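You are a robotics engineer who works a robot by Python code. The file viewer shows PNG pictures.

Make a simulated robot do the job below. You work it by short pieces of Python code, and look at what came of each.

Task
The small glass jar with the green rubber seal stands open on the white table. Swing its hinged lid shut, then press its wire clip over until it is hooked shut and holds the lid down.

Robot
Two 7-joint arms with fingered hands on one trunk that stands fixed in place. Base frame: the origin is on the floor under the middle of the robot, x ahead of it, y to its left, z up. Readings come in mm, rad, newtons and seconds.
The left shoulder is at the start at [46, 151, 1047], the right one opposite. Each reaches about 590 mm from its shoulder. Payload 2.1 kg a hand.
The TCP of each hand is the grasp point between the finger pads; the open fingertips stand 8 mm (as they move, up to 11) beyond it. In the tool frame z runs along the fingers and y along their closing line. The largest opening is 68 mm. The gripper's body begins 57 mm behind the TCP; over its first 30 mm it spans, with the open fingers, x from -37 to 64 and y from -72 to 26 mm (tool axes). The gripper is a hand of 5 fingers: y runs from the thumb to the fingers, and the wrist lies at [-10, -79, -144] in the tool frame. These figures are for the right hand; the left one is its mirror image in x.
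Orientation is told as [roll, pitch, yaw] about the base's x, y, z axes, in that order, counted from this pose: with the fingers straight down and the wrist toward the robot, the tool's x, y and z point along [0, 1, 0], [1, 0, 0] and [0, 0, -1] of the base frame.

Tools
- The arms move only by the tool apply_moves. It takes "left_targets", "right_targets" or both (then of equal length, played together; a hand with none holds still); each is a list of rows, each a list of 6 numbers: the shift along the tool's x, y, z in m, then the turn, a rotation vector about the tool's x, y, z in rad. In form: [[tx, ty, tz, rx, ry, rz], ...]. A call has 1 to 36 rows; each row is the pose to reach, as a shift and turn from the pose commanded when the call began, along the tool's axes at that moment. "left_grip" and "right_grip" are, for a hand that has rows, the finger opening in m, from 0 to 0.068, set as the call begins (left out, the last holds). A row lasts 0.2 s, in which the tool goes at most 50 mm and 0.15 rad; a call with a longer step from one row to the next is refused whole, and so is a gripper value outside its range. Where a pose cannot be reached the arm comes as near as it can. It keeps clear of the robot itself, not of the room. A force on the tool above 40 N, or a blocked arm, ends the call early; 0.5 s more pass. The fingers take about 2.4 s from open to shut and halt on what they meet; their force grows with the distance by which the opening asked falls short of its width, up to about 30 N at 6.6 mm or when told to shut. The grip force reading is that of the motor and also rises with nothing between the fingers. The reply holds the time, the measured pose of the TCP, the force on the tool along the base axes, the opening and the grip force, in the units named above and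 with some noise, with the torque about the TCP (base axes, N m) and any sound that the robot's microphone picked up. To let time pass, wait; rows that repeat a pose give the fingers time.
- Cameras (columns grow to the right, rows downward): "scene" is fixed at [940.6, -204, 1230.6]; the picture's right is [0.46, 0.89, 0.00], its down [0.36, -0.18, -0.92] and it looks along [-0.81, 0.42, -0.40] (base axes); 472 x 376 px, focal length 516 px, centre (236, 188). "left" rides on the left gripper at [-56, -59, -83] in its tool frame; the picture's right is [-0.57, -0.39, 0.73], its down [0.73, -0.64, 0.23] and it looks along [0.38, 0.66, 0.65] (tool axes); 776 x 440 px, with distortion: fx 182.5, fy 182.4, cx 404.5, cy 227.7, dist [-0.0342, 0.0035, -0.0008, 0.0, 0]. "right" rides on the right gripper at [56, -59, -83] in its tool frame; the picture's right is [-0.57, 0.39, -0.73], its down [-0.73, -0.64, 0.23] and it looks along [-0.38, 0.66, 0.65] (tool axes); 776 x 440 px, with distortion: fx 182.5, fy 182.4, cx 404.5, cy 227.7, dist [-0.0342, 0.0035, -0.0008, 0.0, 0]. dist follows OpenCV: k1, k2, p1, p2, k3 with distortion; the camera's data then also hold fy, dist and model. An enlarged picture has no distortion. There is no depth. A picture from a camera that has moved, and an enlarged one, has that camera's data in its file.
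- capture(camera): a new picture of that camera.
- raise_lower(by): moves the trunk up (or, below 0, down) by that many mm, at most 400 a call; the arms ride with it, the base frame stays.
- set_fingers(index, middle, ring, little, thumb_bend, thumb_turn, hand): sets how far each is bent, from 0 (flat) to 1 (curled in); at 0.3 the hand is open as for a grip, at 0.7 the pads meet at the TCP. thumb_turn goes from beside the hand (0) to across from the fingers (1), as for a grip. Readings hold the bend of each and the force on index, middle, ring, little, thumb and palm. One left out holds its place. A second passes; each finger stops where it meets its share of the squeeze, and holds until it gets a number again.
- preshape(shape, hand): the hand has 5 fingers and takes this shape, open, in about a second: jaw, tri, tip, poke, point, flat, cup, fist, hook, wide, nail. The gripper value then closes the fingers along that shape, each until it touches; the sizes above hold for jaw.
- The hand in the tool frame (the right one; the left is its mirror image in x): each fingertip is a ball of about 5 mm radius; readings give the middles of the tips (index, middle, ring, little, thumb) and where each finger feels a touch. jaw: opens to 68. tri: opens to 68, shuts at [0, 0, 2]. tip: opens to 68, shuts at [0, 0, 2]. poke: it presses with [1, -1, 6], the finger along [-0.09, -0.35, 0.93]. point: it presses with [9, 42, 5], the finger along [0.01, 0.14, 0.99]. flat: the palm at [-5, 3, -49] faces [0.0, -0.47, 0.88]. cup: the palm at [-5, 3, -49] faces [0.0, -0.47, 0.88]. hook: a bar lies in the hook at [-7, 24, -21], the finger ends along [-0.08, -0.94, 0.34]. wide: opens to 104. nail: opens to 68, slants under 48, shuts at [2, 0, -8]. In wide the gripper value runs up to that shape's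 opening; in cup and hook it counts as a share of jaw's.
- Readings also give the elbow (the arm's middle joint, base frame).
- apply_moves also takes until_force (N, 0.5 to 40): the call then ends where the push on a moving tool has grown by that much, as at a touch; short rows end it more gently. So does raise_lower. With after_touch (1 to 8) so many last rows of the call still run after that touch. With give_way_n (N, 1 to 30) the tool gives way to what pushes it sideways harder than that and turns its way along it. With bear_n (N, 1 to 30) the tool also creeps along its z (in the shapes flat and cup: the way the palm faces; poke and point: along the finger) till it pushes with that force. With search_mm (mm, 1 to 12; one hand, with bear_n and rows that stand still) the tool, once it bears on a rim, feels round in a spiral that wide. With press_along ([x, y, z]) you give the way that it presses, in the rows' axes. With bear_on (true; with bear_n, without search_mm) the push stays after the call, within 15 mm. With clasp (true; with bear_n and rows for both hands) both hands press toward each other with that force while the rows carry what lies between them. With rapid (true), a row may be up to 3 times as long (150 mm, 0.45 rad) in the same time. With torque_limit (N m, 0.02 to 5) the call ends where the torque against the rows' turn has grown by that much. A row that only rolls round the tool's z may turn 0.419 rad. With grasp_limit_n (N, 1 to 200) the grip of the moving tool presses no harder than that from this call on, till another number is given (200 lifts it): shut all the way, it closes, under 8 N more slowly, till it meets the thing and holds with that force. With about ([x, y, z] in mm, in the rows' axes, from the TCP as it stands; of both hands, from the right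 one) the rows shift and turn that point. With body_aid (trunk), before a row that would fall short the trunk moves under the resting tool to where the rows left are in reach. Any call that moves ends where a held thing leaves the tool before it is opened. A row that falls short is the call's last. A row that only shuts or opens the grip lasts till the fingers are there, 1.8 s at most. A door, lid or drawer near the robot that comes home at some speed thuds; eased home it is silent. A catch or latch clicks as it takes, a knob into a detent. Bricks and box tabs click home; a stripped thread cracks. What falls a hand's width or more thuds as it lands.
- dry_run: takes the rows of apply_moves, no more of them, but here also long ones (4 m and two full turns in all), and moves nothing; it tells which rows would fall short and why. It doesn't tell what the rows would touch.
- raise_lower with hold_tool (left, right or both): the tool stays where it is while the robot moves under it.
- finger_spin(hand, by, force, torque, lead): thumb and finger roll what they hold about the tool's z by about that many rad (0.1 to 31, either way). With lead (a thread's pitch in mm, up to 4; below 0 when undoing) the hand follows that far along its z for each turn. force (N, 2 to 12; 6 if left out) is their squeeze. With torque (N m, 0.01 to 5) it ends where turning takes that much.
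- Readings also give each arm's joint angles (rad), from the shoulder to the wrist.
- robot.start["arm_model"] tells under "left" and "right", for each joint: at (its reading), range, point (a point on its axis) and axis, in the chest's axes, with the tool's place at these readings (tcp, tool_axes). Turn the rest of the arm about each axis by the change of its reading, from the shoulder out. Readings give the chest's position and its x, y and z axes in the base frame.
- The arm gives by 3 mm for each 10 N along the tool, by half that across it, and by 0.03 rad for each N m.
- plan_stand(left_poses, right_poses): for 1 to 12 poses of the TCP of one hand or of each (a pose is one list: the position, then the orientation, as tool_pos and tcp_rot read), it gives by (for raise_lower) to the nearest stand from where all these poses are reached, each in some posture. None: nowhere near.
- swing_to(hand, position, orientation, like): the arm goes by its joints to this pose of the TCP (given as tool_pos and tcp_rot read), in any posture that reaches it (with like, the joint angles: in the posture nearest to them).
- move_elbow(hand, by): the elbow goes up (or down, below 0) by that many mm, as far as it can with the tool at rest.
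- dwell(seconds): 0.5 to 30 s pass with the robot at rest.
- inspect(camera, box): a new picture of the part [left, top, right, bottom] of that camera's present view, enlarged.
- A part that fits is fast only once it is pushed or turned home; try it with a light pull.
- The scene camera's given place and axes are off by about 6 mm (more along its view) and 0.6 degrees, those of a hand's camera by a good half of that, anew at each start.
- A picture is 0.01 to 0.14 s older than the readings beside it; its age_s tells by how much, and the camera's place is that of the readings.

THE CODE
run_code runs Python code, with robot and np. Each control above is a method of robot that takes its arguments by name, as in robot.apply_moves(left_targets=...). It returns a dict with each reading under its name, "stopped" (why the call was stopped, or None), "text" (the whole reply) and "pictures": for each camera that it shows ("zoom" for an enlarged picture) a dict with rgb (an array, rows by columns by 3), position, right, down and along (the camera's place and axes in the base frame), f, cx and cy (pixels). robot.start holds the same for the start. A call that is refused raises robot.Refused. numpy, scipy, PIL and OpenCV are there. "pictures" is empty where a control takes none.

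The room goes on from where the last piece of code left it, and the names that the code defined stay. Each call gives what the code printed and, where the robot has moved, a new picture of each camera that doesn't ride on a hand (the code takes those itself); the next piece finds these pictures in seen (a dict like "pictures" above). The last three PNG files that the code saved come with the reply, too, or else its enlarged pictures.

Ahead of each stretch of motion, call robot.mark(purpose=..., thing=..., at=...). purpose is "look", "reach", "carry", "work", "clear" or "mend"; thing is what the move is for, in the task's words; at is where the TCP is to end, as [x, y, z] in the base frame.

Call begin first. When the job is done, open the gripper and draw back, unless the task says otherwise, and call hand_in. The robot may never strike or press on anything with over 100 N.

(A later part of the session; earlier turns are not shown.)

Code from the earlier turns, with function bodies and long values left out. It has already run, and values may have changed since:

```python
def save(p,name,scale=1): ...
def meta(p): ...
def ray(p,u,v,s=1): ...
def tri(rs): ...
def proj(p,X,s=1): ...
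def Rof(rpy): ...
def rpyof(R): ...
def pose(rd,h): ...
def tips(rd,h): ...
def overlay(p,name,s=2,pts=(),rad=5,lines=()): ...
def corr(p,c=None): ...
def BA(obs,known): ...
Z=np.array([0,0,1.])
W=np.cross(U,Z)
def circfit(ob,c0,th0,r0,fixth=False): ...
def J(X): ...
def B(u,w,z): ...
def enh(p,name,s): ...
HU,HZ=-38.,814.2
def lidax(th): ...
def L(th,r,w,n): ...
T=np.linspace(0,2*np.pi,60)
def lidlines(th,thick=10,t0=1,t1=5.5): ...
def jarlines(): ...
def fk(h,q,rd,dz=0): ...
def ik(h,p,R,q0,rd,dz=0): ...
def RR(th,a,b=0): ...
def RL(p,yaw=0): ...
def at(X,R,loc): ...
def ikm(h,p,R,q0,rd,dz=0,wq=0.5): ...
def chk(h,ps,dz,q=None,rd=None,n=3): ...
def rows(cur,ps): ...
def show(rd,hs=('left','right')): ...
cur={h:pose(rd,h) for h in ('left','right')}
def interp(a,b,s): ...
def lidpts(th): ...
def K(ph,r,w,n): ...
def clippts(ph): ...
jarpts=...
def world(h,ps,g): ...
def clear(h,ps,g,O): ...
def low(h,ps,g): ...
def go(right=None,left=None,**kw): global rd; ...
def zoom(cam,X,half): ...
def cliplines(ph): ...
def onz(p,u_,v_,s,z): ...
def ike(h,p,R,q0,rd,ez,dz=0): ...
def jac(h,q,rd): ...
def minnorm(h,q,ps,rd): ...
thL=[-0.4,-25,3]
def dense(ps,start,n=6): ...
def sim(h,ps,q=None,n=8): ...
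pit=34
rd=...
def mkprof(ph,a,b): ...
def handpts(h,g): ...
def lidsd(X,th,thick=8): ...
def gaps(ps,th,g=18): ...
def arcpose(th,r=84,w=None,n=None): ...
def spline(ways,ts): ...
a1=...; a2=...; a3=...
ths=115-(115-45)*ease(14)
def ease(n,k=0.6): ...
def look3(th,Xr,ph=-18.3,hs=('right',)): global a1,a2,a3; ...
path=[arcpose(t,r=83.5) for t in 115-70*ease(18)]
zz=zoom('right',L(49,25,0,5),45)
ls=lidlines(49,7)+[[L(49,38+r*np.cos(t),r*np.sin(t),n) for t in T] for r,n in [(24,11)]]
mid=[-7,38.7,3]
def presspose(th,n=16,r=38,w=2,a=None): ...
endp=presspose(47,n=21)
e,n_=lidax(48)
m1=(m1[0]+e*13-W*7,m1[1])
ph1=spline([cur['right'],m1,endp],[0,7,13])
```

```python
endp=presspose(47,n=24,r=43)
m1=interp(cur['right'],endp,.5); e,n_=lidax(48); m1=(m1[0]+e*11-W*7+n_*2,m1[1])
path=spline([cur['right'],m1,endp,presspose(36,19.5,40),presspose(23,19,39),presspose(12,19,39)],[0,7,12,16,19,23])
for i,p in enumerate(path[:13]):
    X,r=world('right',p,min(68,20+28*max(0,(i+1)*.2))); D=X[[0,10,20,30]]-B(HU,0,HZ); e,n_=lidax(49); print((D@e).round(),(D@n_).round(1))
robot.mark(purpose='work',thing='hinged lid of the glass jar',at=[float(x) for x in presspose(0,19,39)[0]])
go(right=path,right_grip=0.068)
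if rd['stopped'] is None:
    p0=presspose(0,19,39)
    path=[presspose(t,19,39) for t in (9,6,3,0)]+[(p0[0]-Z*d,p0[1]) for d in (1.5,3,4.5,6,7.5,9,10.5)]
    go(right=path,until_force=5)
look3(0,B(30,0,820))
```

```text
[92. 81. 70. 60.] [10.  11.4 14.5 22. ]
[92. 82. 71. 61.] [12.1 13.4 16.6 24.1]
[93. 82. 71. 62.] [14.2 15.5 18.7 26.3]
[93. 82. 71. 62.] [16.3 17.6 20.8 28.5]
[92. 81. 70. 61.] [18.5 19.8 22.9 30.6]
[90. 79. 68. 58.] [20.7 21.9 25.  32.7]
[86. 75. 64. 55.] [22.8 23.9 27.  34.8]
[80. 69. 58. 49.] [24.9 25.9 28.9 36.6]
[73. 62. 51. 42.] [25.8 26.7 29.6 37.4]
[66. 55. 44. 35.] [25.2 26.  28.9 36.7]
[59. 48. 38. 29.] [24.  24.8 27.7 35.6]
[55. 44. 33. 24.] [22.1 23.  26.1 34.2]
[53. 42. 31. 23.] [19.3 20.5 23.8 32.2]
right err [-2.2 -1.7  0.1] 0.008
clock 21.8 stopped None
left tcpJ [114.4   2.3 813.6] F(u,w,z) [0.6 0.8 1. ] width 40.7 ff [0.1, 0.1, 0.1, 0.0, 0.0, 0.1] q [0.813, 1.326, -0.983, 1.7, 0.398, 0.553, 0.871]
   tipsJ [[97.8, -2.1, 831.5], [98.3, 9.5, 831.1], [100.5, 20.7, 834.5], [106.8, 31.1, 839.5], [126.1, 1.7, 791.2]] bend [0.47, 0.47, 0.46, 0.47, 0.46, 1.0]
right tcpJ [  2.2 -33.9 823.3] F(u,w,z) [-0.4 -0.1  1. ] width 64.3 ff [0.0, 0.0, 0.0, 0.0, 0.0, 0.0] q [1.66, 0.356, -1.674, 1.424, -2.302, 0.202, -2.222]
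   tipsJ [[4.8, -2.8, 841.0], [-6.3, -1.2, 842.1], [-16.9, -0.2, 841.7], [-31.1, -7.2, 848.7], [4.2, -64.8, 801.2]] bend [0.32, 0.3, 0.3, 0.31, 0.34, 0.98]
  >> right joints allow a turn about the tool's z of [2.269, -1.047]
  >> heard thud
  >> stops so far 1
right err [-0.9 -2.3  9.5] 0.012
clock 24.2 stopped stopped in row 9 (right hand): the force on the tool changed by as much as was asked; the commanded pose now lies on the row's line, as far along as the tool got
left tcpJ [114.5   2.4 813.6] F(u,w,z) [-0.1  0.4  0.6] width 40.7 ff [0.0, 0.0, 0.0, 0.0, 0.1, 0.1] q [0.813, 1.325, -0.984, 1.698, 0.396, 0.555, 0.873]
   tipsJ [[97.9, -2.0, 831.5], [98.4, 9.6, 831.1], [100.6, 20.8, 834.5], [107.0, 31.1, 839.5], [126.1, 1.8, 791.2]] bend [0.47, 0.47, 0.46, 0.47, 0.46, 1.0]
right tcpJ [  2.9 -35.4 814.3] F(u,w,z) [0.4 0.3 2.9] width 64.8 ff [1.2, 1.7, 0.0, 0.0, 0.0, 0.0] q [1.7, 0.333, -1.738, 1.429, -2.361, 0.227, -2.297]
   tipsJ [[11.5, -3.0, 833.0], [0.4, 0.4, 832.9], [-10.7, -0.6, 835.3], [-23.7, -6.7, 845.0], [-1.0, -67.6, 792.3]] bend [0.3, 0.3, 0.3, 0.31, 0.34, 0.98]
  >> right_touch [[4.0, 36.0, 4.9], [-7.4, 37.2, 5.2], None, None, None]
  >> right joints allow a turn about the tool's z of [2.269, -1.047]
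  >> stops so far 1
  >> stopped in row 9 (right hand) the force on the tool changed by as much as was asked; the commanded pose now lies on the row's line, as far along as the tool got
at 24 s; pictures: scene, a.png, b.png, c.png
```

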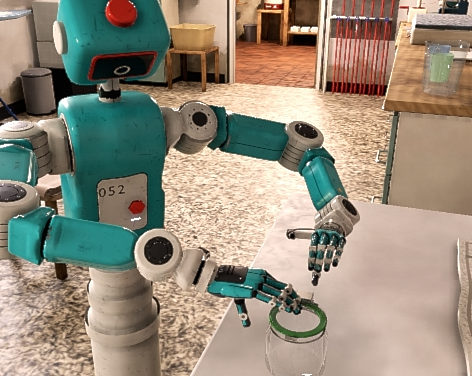

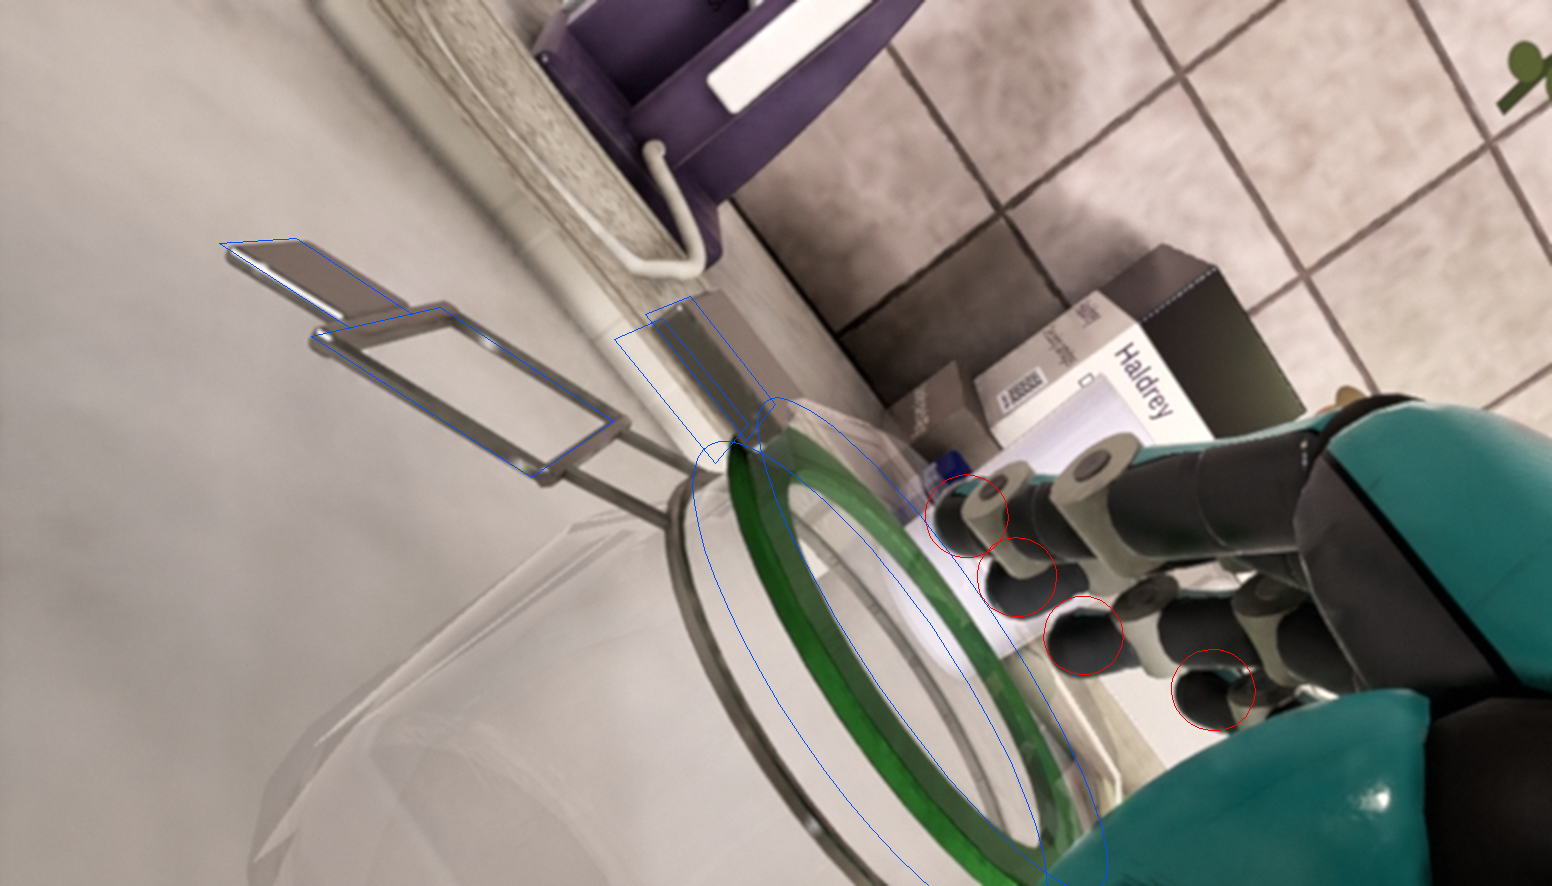

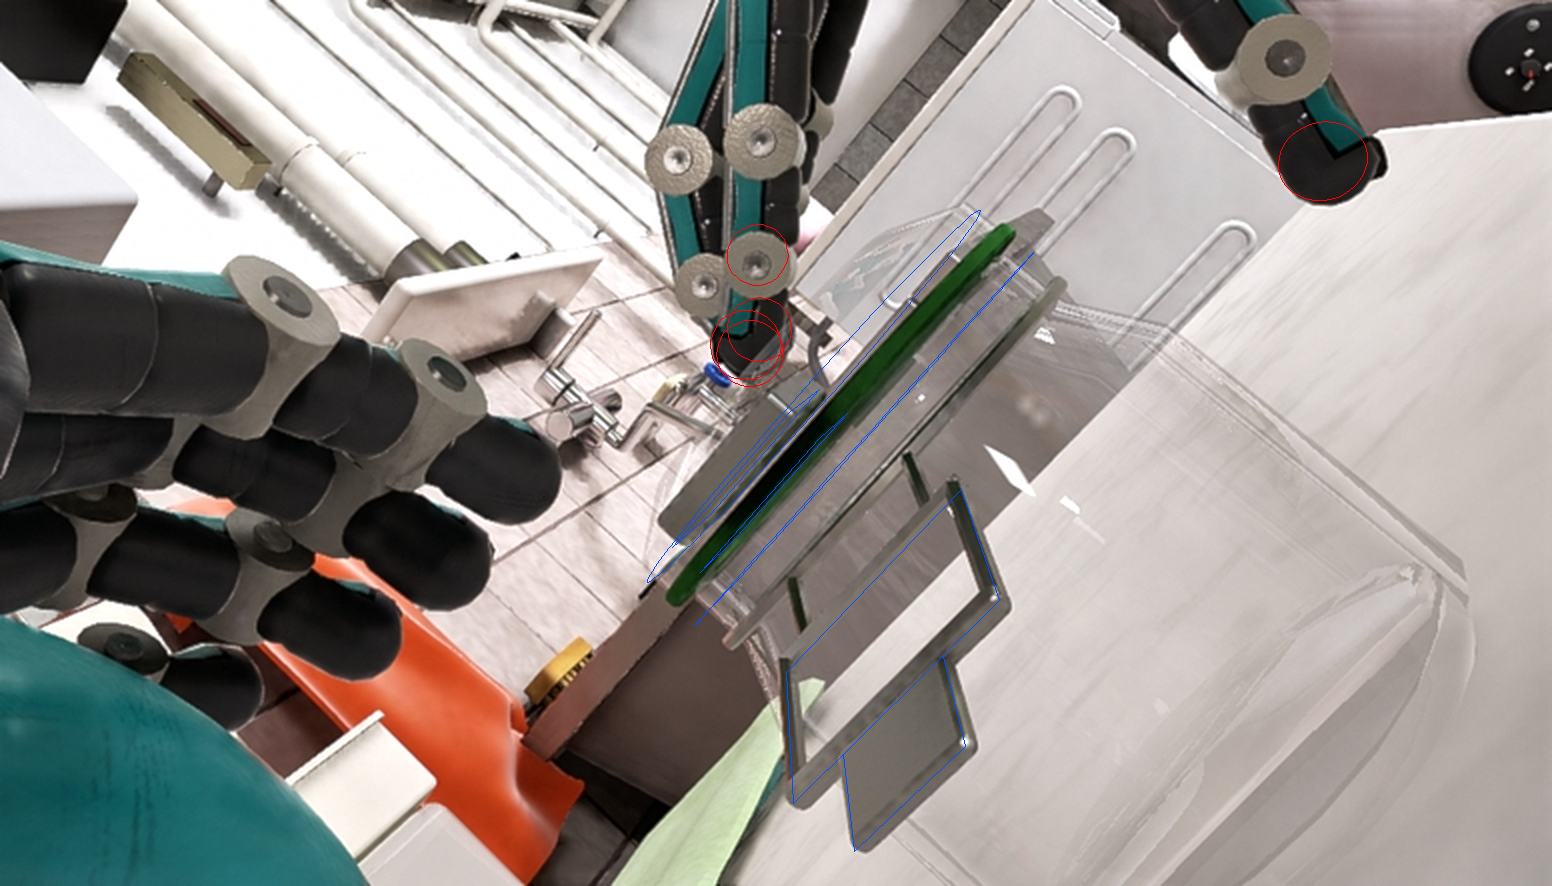

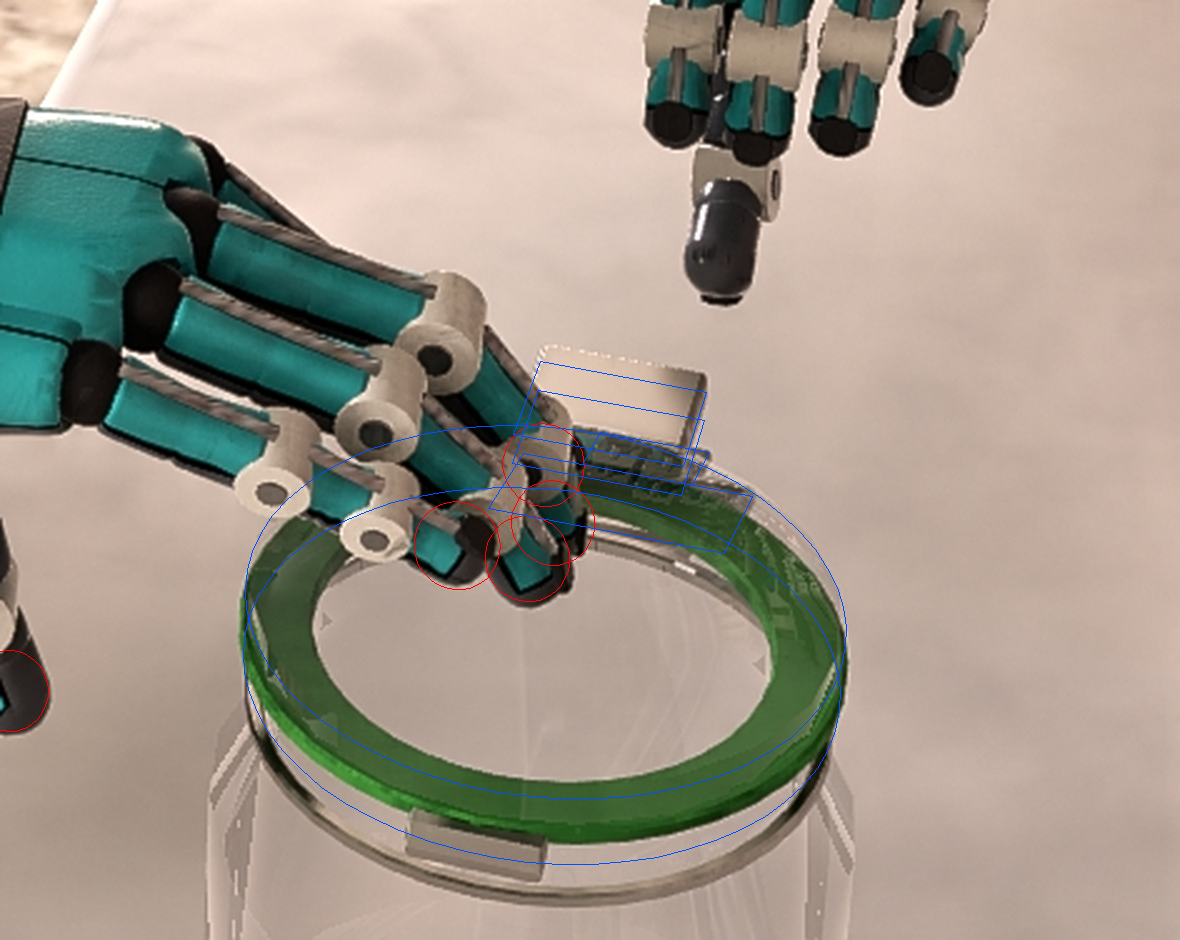

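```python
Rr=cur['right'][1]
robot.mark(purpose='work',thing='hinged lid of the glass jar',at=[float(x) for x in cur['right'][0]])
rd=robot.apply_moves(right_targets=[[0,0,0,0,0,0]]*3,bear_n=12,bear_on=True,press_along=[float(x) for x in Rr.T@(-Z)])
cur['right']=pose(rd,'right'); show(rd,('right',))
def clippose(ph,r=35,n=-7,w=-1.5):
    return at(K(ph,r,w,n),RL(pit),thL)
path=spline([cur['left'],at(B(100,-1.5,779),RL(pit),thL),clippose(-20,36,-10)],[0,5,10])
print([(clear('left',p,40,clippts(-18.3)),low('left',p,40)) for p in path])
for ph in (-18,0,20,45,70,90,105,115): 
    X,r=world('left',clippose(ph),40)
    print(ph,clear('left',clippose(ph),40,clippts(ph)),(lidsd(X-3*Z,0,11)-r).min().round(1),clear('left',clippose(ph),40,world('right',cur['right'],68)[0])-6)
sim('left',[path[-1]]+[clippose(p) for p in (20,70,110)])
print(robot.dry_run(left_targets=rows(cur['left'],path+[clippose(p) for p in range(-10,121,10)]))['text'])
```

```text
clock 25.3 stopped None
right tcpJ [  2.4 -35.9 811.3] F(u,w,z) [-1.1 -0.1  9.2] width 64.8 ff [3.3, 4.7, 1.0, 0.0, 0.0, 0.0] q [1.698, 0.332, -1.751, 1.419, -2.358, 0.206, -2.307]
   tipsJ [[10.5, -2.7, 832.1], [-0.1, -0.1, 832.9], [-11.5, 0.1, 832.8], [-23.8, -7.2, 842.3], [-1.9, -68.0, 789.2]] bend [0.28, 0.28, 0.29, 0.31, 0.34, 0.98]
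  >> left_mean force [0.06, 0.16, 0.02]
  >> right_mean force [-0.22, -0.52, 7.25]
  >> right_still pressing with 12
  >> right_touch [[4.0, 38.2, 4.3], [-8.4, 40.6, 5.7], [-17.6, 37.6, 2.8], None, None]
  >> right joints allow a turn about the tool's z of [2.269, -1.047]
  >> stops so far 1
[(33.2, 786.5), (29.2, 784.0), (23.7, 780.6), (17.5, 777.3), (11.5, 774.5), (6.0, 773.1), (2.7, 772.6), (-0.0, 772.8), (-2.0, 773.2), (-2.7, 773.4)]
-18 -4.0 -4.5 28.0
0 -2.9 6.0 31.200000000000003
20 -0.7 18.4 32.6
45 0.4 18.9 31.1
70 0.7 10.0 27.0
90 0.9 7.5 23.5
105 1.0 5.6 21.3
115 1.1 1.7 16.3
left min elbow z 870.0 max dq 0.03
    [ 0.94  1.09 -1.06  1.54  0.27  0.48  0.93] elbJ [399. -87. 870.] wrJ [228.   9. 815.]
    [ 1.01  1.16 -1.08  1.63  0.26  0.43  1.01] elbJ [409. -85. 885.] wrJ [233.   9. 842.]
    [ 1.16  1.14 -1.15  1.64  0.2   0.36  1.12] elbJ [398. -79. 894.] wrJ [217.   9. 867.]
    [ 1.24  1.05 -1.2   1.58  0.16  0.32  1.17] elbJ [377. -73. 893.] wrJ [193.   9. 872.]
every row is in reach
left fingertips at the last pose, as now bent (base frame): [[486.0, 115.0, 874.0], [494.0, 123.0, 874.0], [500.0, 132.0, 877.0], [503.0, 145.0, 882.0], [469.0, 138.0, 834.0]]
at 25 s; pictures: scene
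```

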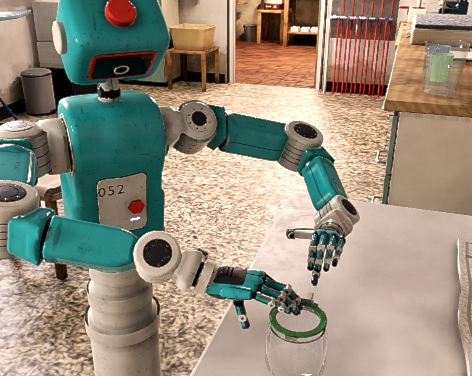

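```python
robot.mark(purpose='reach',thing='wire clip of the glass jar',at=[float(x) for x in at(K(-20,36,-1.5,-11),RL(pit),[0,-19,3])[0]])
rd=robot.set_fingers(index=0.1,middle=0.1,ring=0.1,little=0.1,thumb_bend=0.54,hand='left'); show(rd); print(rd['left_fingertips'])
thL=list(rd['left_fingertips'][4]); FT=np.array(rd['left_fingertips'])
path=spline([cur['left'],at(B(99,-1.5,778),RL(pit),thL),clippose(-20,36,-10)],[0,5,10])
cl=[(lidsd(p[0]+FT[:4]@p[1].T-3*Z,0,11).min()-5).round(1) for p in path]; print(cl, [J(p[0]+p[1]@FT[4]).round(1).tolist() for p in path])
if min(cl)>8 and rd['stopped'] is None:
    go(left=path); print(rd['left_elbow'])
    look3(0,B(55,0,805),hs=('left',))
```

```text
clock 27.5 stopped None
left tcpJ [113.7   1.2 814. ] F(u,w,z) [-0.   0.4 -0.3] width 62.0 ff [0.0, 0.0, 0.0, 0.1, 0.0, 0.0] q [0.813, 1.323, -0.983, 1.7, 0.398, 0.552, 0.871]
   tipsJ [[90.6, -5.2, 865.7], [83.3, 8.5, 866.8], [89.3, 21.4, 866.4], [103.4, 34.1, 862.0], [122.7, 0.4, 797.5]] bend [0.09, 0.1, 0.1, 0.11, 0.43, 1.0]
right tcpJ [  2.1 -35.5 811.5] F(u,w,z) [ 0.1 -1.4 13.6] width 64.8 ff [2.5, 9.1, 1.5, 0.0, 0.0, 0.0] q [1.693, 0.33, -1.747, 1.41, -2.361, 0.197, -2.309]
   tipsJ [[10.5, -2.7, 831.8], [-0.4, 0.2, 833.2], [-10.8, -1.1, 832.6], [-24.0, -6.9, 842.6], [-2.2, -67.5, 789.3]] bend [0.28, 0.28, 0.3, 0.31, 0.34, 0.98]
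  >> left_mean force [0.1, 0.06, -0.1]
  >> right_mean force [-0.57, -0.85, 11.79]
  >> right_still pressing with 12
  >> right_touch [[4.0, 38.4, 4.6], [-8.1, 41.1, 6.8], [-18.8, 37.4, 2.6], None, None]
  >> stops so far 1
[[-6.8, 55.7, -9.8], [6.9, 60.8, -4.3], [19.8, 57.2, -9.0], [32.6, 45.7, -18.3], [-0.7, -18.7, 1.7]]
[np.float64(47.2), np.float64(41.9), np.float64(34.6), np.float64(27.0), np.float64(20.7), np.float64(17.6), np.float64(14.8), np.float64(13.4), np.float64(13.6), np.float64(14.0)] [[121.2, -0.4, 796.4], [117.6, -0.6, 792.4], [112.3, -0.9, 787.2], [105.9, -1.3, 782.0], [99.0, -1.5, 778.0], [92.2, -1.6, 776.1], [86.0, -1.6, 775.8], [81.0, -1.6, 776.5], [77.6, -1.5, 777.4], [76.3, -1.5, 777.9]]
left err [ 0.  -0.7 -0.8] 0.006
clock 29.9 stopped None
left tcpJ [ 67.3  -1.5 793.5] F(u,w,z) [ 0.5 -0.2 -0.8] width 62.0 ff [0.1, 0.0, 0.0, 0.1, 0.0, 0.1] q [0.904, 1.11, -1.04, 1.574, 0.3, 0.471, 0.887]
   tipsJ [[44.3, -7.9, 845.2], [37.0, 5.8, 846.3], [42.9, 18.7, 845.9], [57.1, 31.4, 841.5], [76.3, -2.3, 777.0]] bend [0.09, 0.1, 0.1, 0.11, 0.43, 1.0]
right tcpJ [  3.1 -35.6 812.6] F(u,w,z) [-0.6  1.3 11.9] width 64.8 ff [1.1, 10.6, 0.8, 0.0, 0.1, 0.0] q [1.695, 0.333, -1.744, 1.421, -2.363, 0.206, -2.307]
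   tipsJ [[11.0, -2.6, 832.2], [0.8, -0.7, 832.3], [-10.2, -0.1, 832.4], [-23.0, -6.9, 843.6], [-1.2, -67.2, 790.6]] bend [0.28, 0.29, 0.3, 0.31, 0.34, 0.98]
  >> right_still pressing with 12
  >> right_touch [[3.8, 37.1, 3.5], [-9.1, 40.7, 5.8], [-18.2, 36.9, 3.0], None, None]
  >> left joints allow a turn about the tool's z of [4.538, -2.618]
  >> stops so far 1
[144.7, 336.8, 867.0]
at 30 s; pictures: scene, a.png, b.png, c.png
```

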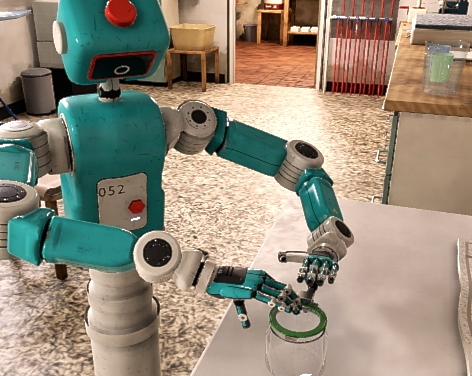

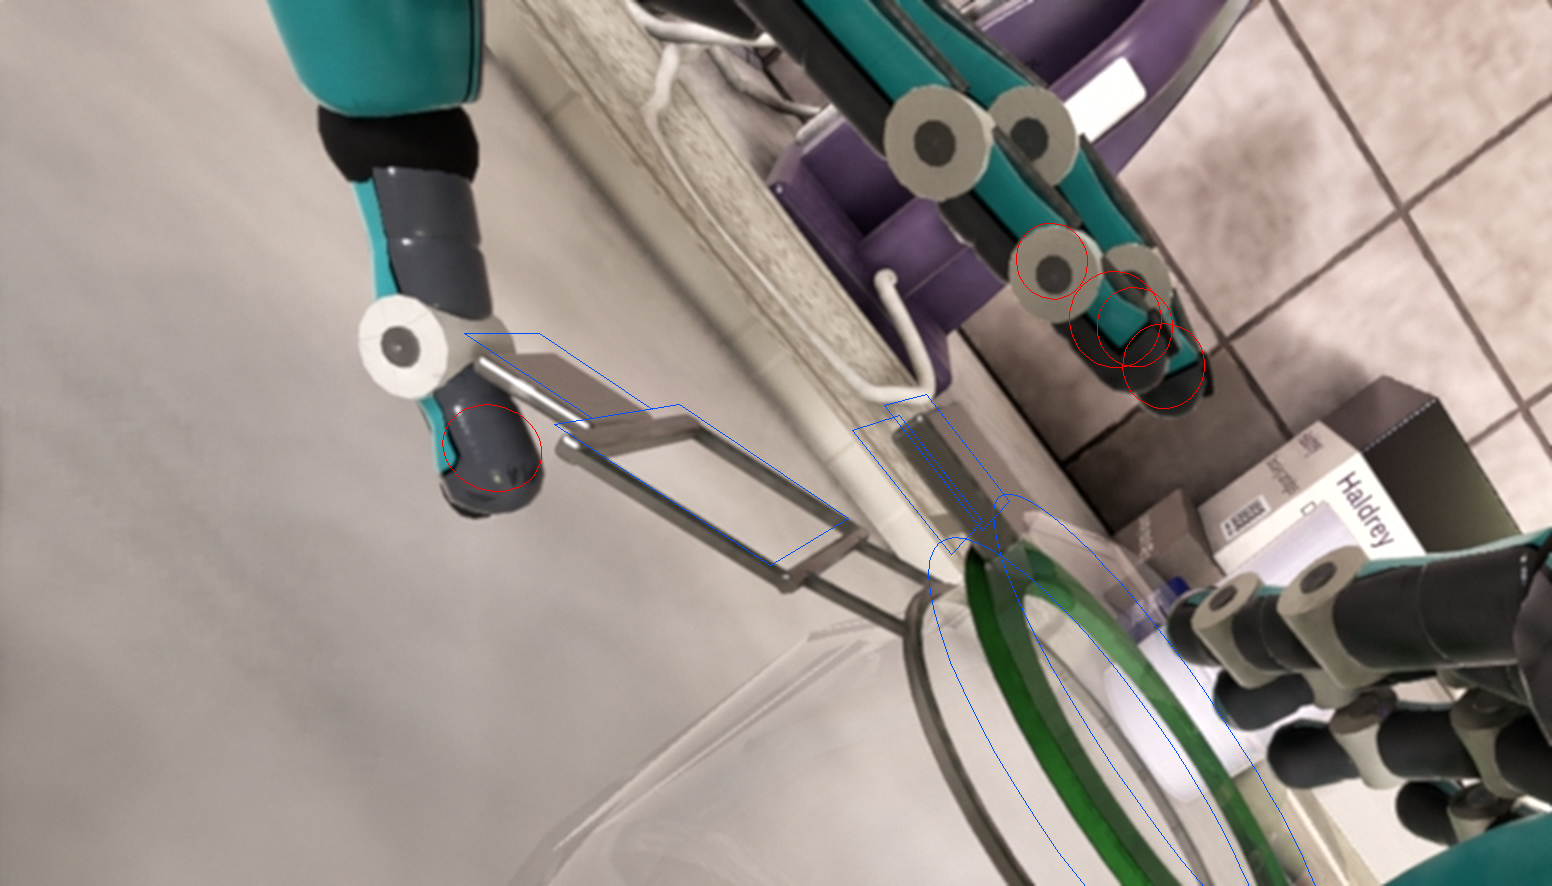

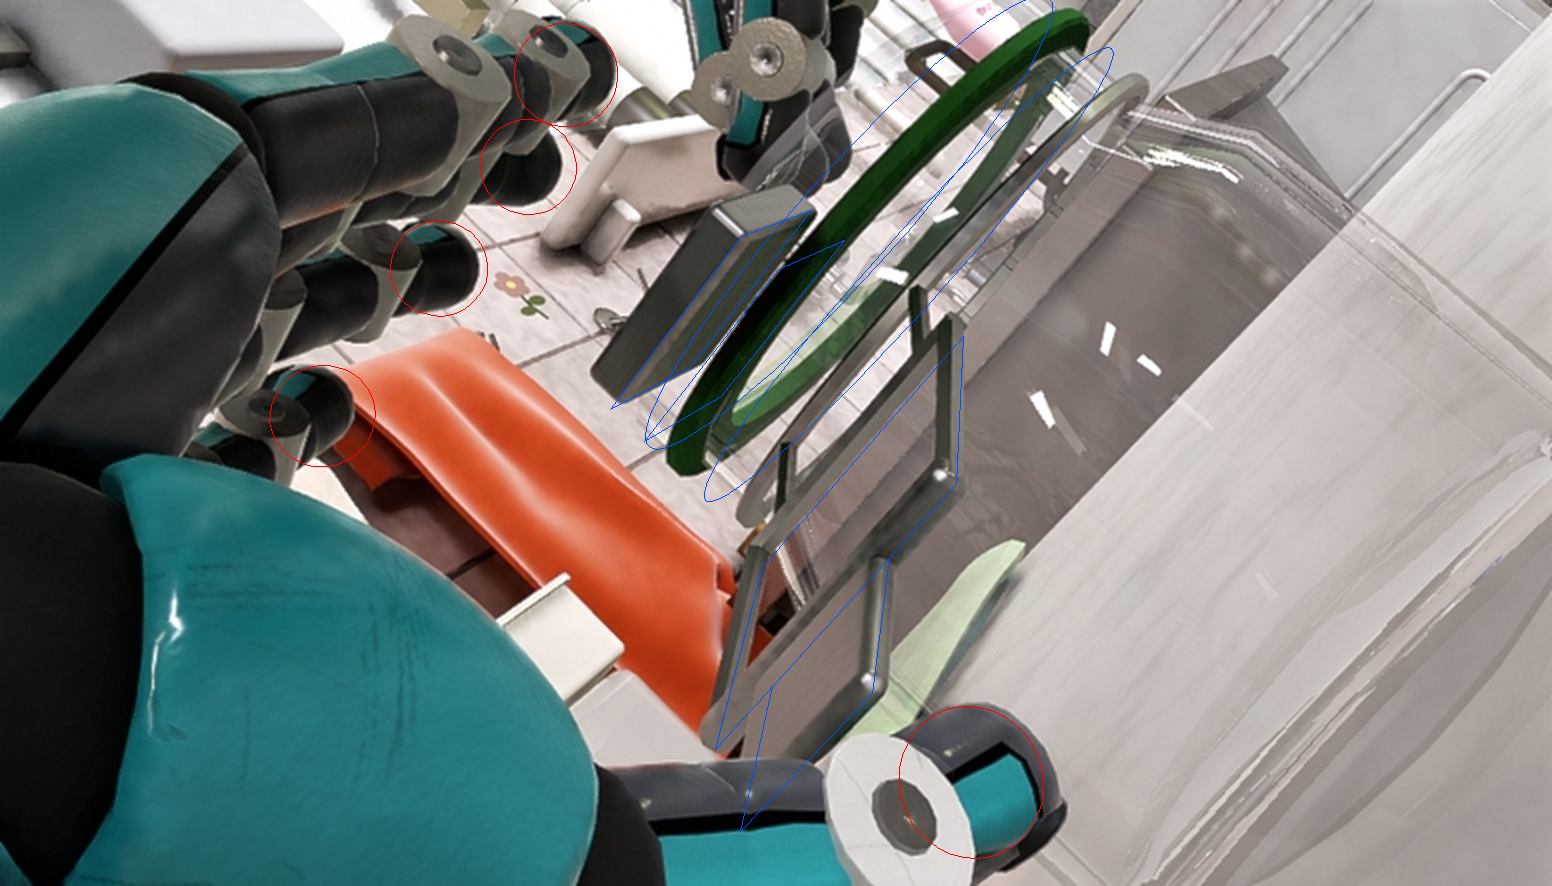

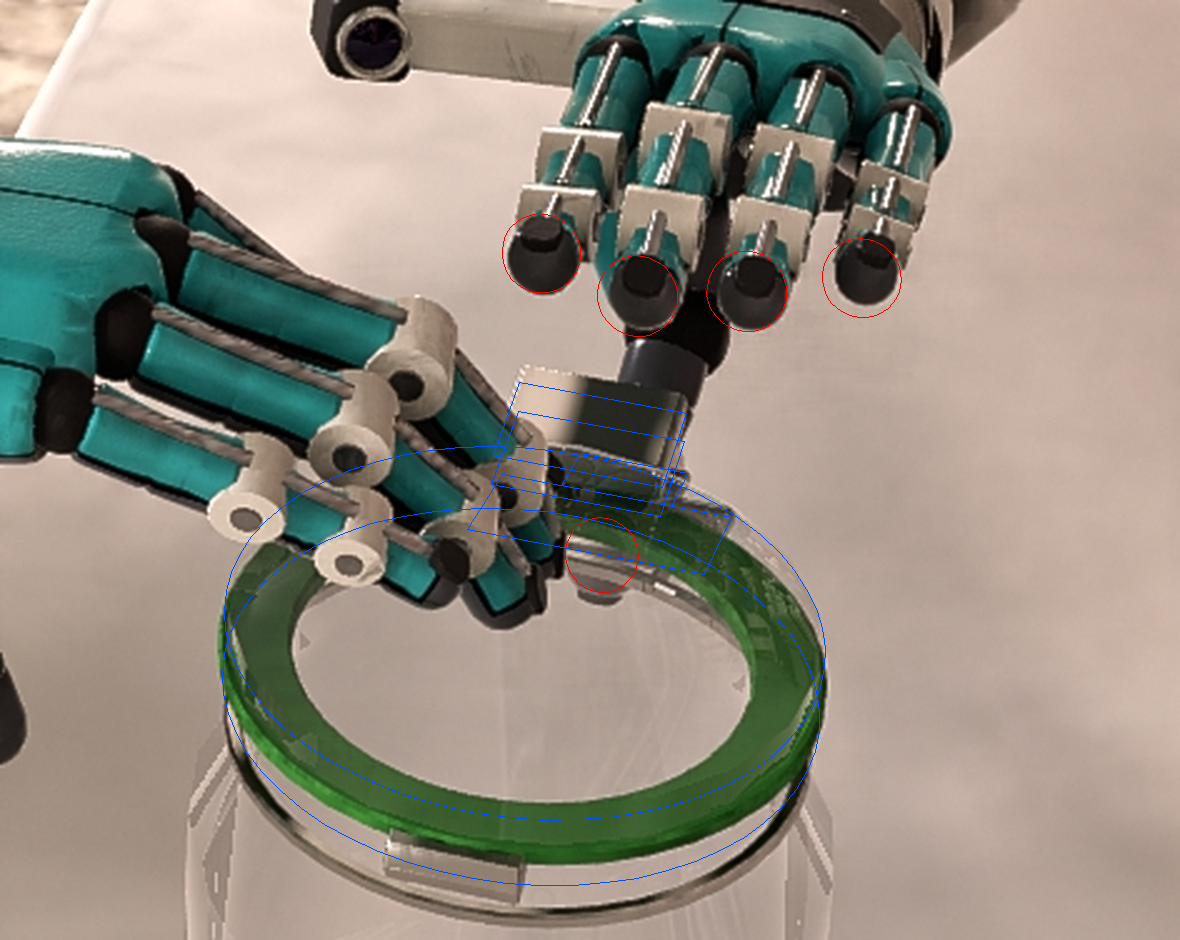

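```python
def clippose(ph,r=35.5,n=-8,w=0.3):
    return at(K(ph,r,w,n),RL(pit),thL)
s=ease(13); path=[clippose(-20+80*x,36-0.5*x,-10+2*min(1,3*x),-1.5+1.8*min(1,4*x)) for x in s]
robot.mark(purpose='work',thing='wire clip of the glass jar',at=[float(x) for x in clippose(100)[0]])
go(left=path,until_force=8); print(rd['left_elbow'])
look3(0,B(50,0,820),ph=60,hs=('left',))
```

```text
left err [ 0.8  1.6 -1.1] 0.006
clock 33.2 stopped None
left tcpJ [ 62.3   2.6 841.7] F(u,w,z) [ 0.9 -0.4 -0.1] width 61.8 ff [0.1, 0.1, 0.0, 0.1, 0.1, 0.0] q [1.086, 1.176, -1.103, 1.67, 0.236, 0.375, 1.068]
   tipsJ [[39.2, -3.9, 893.4], [31.9, 9.9, 894.5], [37.9, 22.7, 894.1], [52.1, 35.5, 889.7], [71.7, 1.2, 824.2]] bend [0.09, 0.1, 0.1, 0.11, 0.43, 1.0]
right tcpJ [  3.2 -35.2 813. ] F(u,w,z) [ 0.1  2.9 13.1] width 64.8 ff [1.7, 11.5, 0.1, 0.0, 0.0, 0.0] q [1.695, 0.333, -1.744, 1.421, -2.363, 0.204, -2.307]
   tipsJ [[11.2, -2.7, 832.2], [0.2, -0.7, 832.2], [-9.7, 0.0, 834.1], [-22.9, -6.6, 844.1], [-1.1, -66.7, 790.9]] bend [0.29, 0.3, 0.3, 0.31, 0.34, 0.98]
  >> right_still pressing with 12
  >> right_touch [[3.7, 36.9, 3.7], [-8.5, 40.1, 6.0], None, None, None]
  >> left joints allow a turn about the tool's z of [4.887, -3.316]
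  >> stops so far 1
[145.5, 345.6, 889.6]
at 33 s; pictures: scene, a.png, b.png, c.png
```

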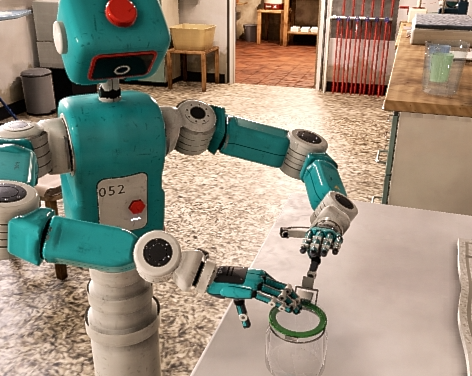

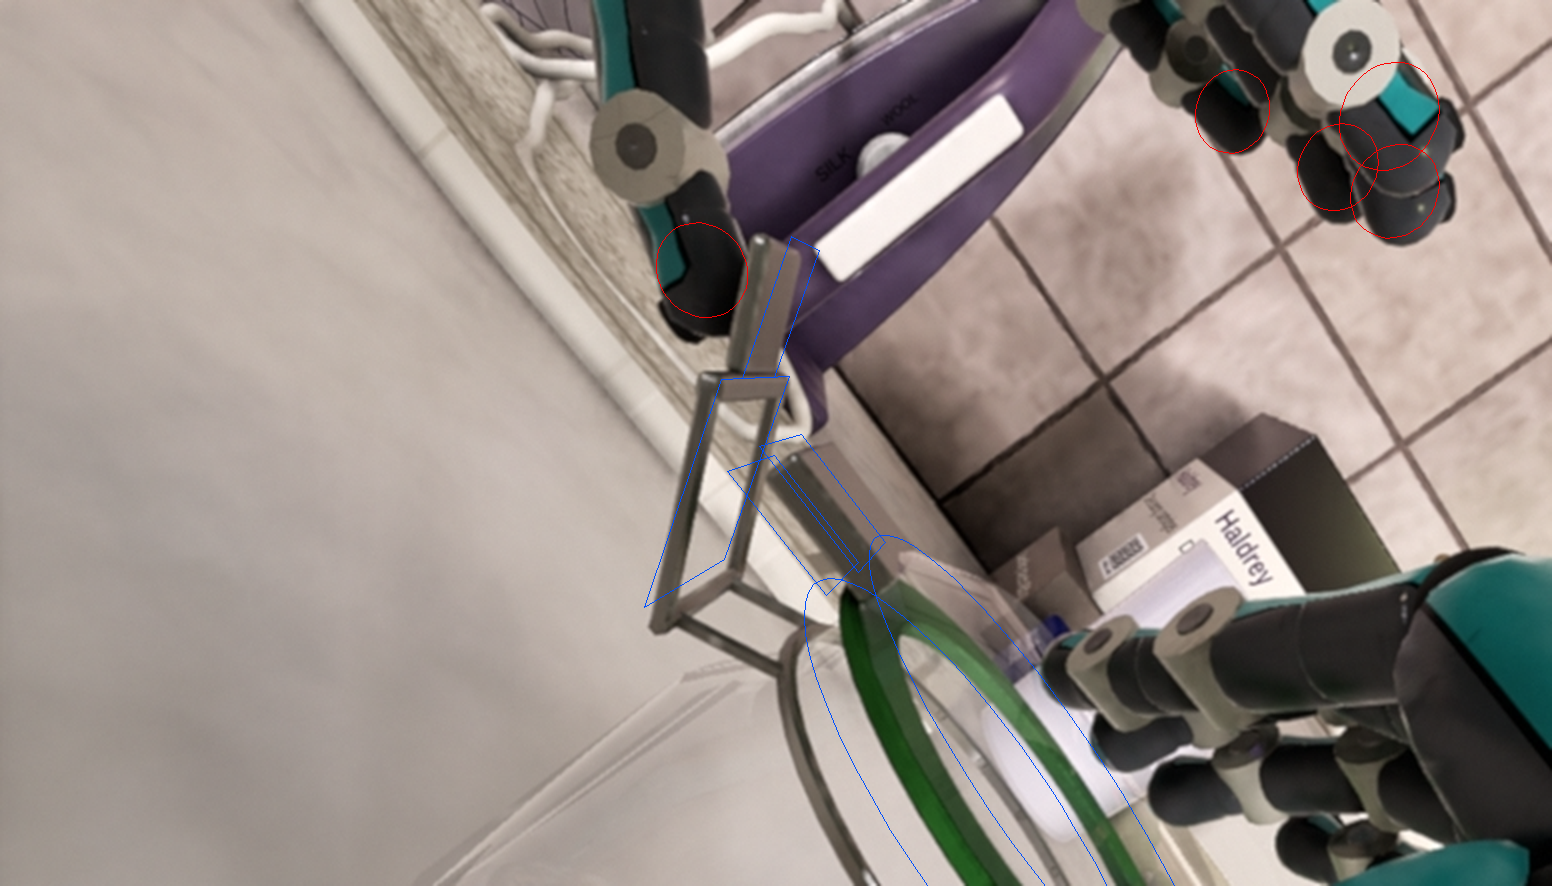

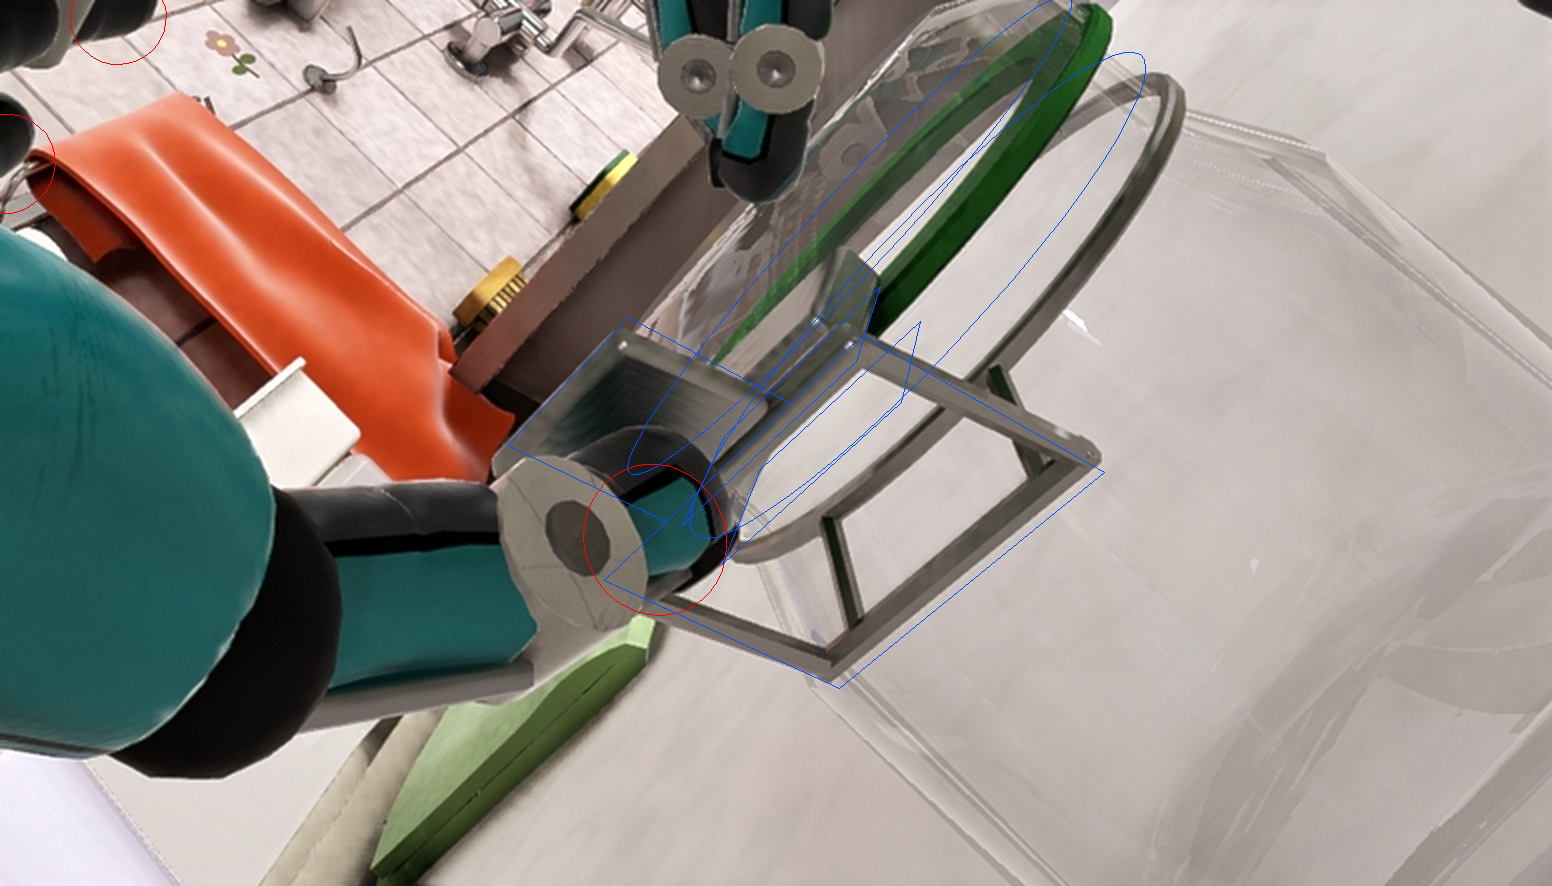

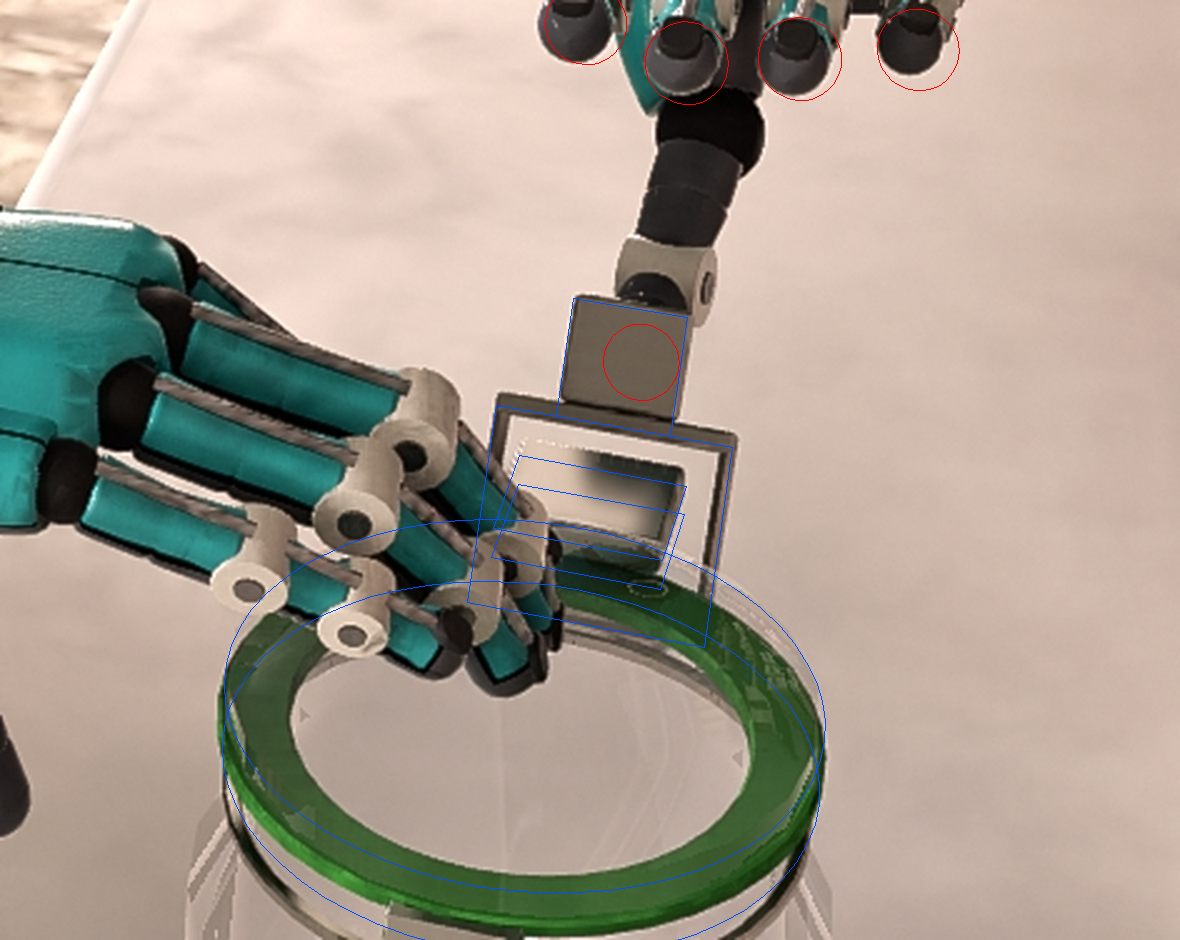

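```python
path=[clippose(p,36,-7.5,-1) for p in np.arange(63,109,3.0)]
robot.mark(purpose='work',thing='wire clip of the glass jar',at=[float(x) for x in clippose(100,36,-7.5,-1)[0]])
go(left=path,until_force=10); print(rd['left_elbow'])
look3(0,B(45,0,822),ph=90,hs=('left',))
```

```text
left err [ 3.1  0.4 -0. ] 0.008
clock 36.8 stopped None
left tcpJ [ 35.9   0.1 852.6] F(u,w,z) [ 7.2 -1.   1.9] width 65.1 ff [0.1, 0.0, 0.1, 0.1, 7.4, 0.0] q [1.208, 1.084, -1.18, 1.625, 0.178, 0.305, 1.143]
   tipsJ [[12.7, -6.2, 904.2], [5.4, 7.5, 905.3], [11.3, 20.4, 904.8], [25.6, 33.1, 900.5], [48.9, 6.1, 833.7]] bend [0.09, 0.1, 0.1, 0.11, 0.53, 1.0]
right tcpJ [  2.4 -34.8 814.2] F(u,w,z) [-3.   2.3 12.6] width 64.8 ff [1.2, 11.8, 0.0, 0.0, 0.0, 0.0] q [1.698, 0.333, -1.747, 1.414, -2.358, 0.202, -2.307]
   tipsJ [[10.1, -2.2, 833.3], [-1.6, 0.3, 831.8], [-10.8, 0.4, 835.2], [-23.9, -6.2, 845.3], [-1.7, -66.4, 792.2]] bend [0.29, 0.3, 0.3, 0.31, 0.34, 0.98]
  >> left_touch [None, None, None, None, [7.3, -22.6, 2.8]]
  >> right_still pressing with 12
  >> right_touch [[4.2, 36.0, 4.9], [-10.9, 40.3, 7.3], None, None, None]
  >> left joints allow a turn about the tool's z of [4.887, -3.316]
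  >> heard click
  >> stops so far 1
[169.7, 335.9, 892.1]
at 37 s; pictures: scene, a.png, b.png, c.png
```

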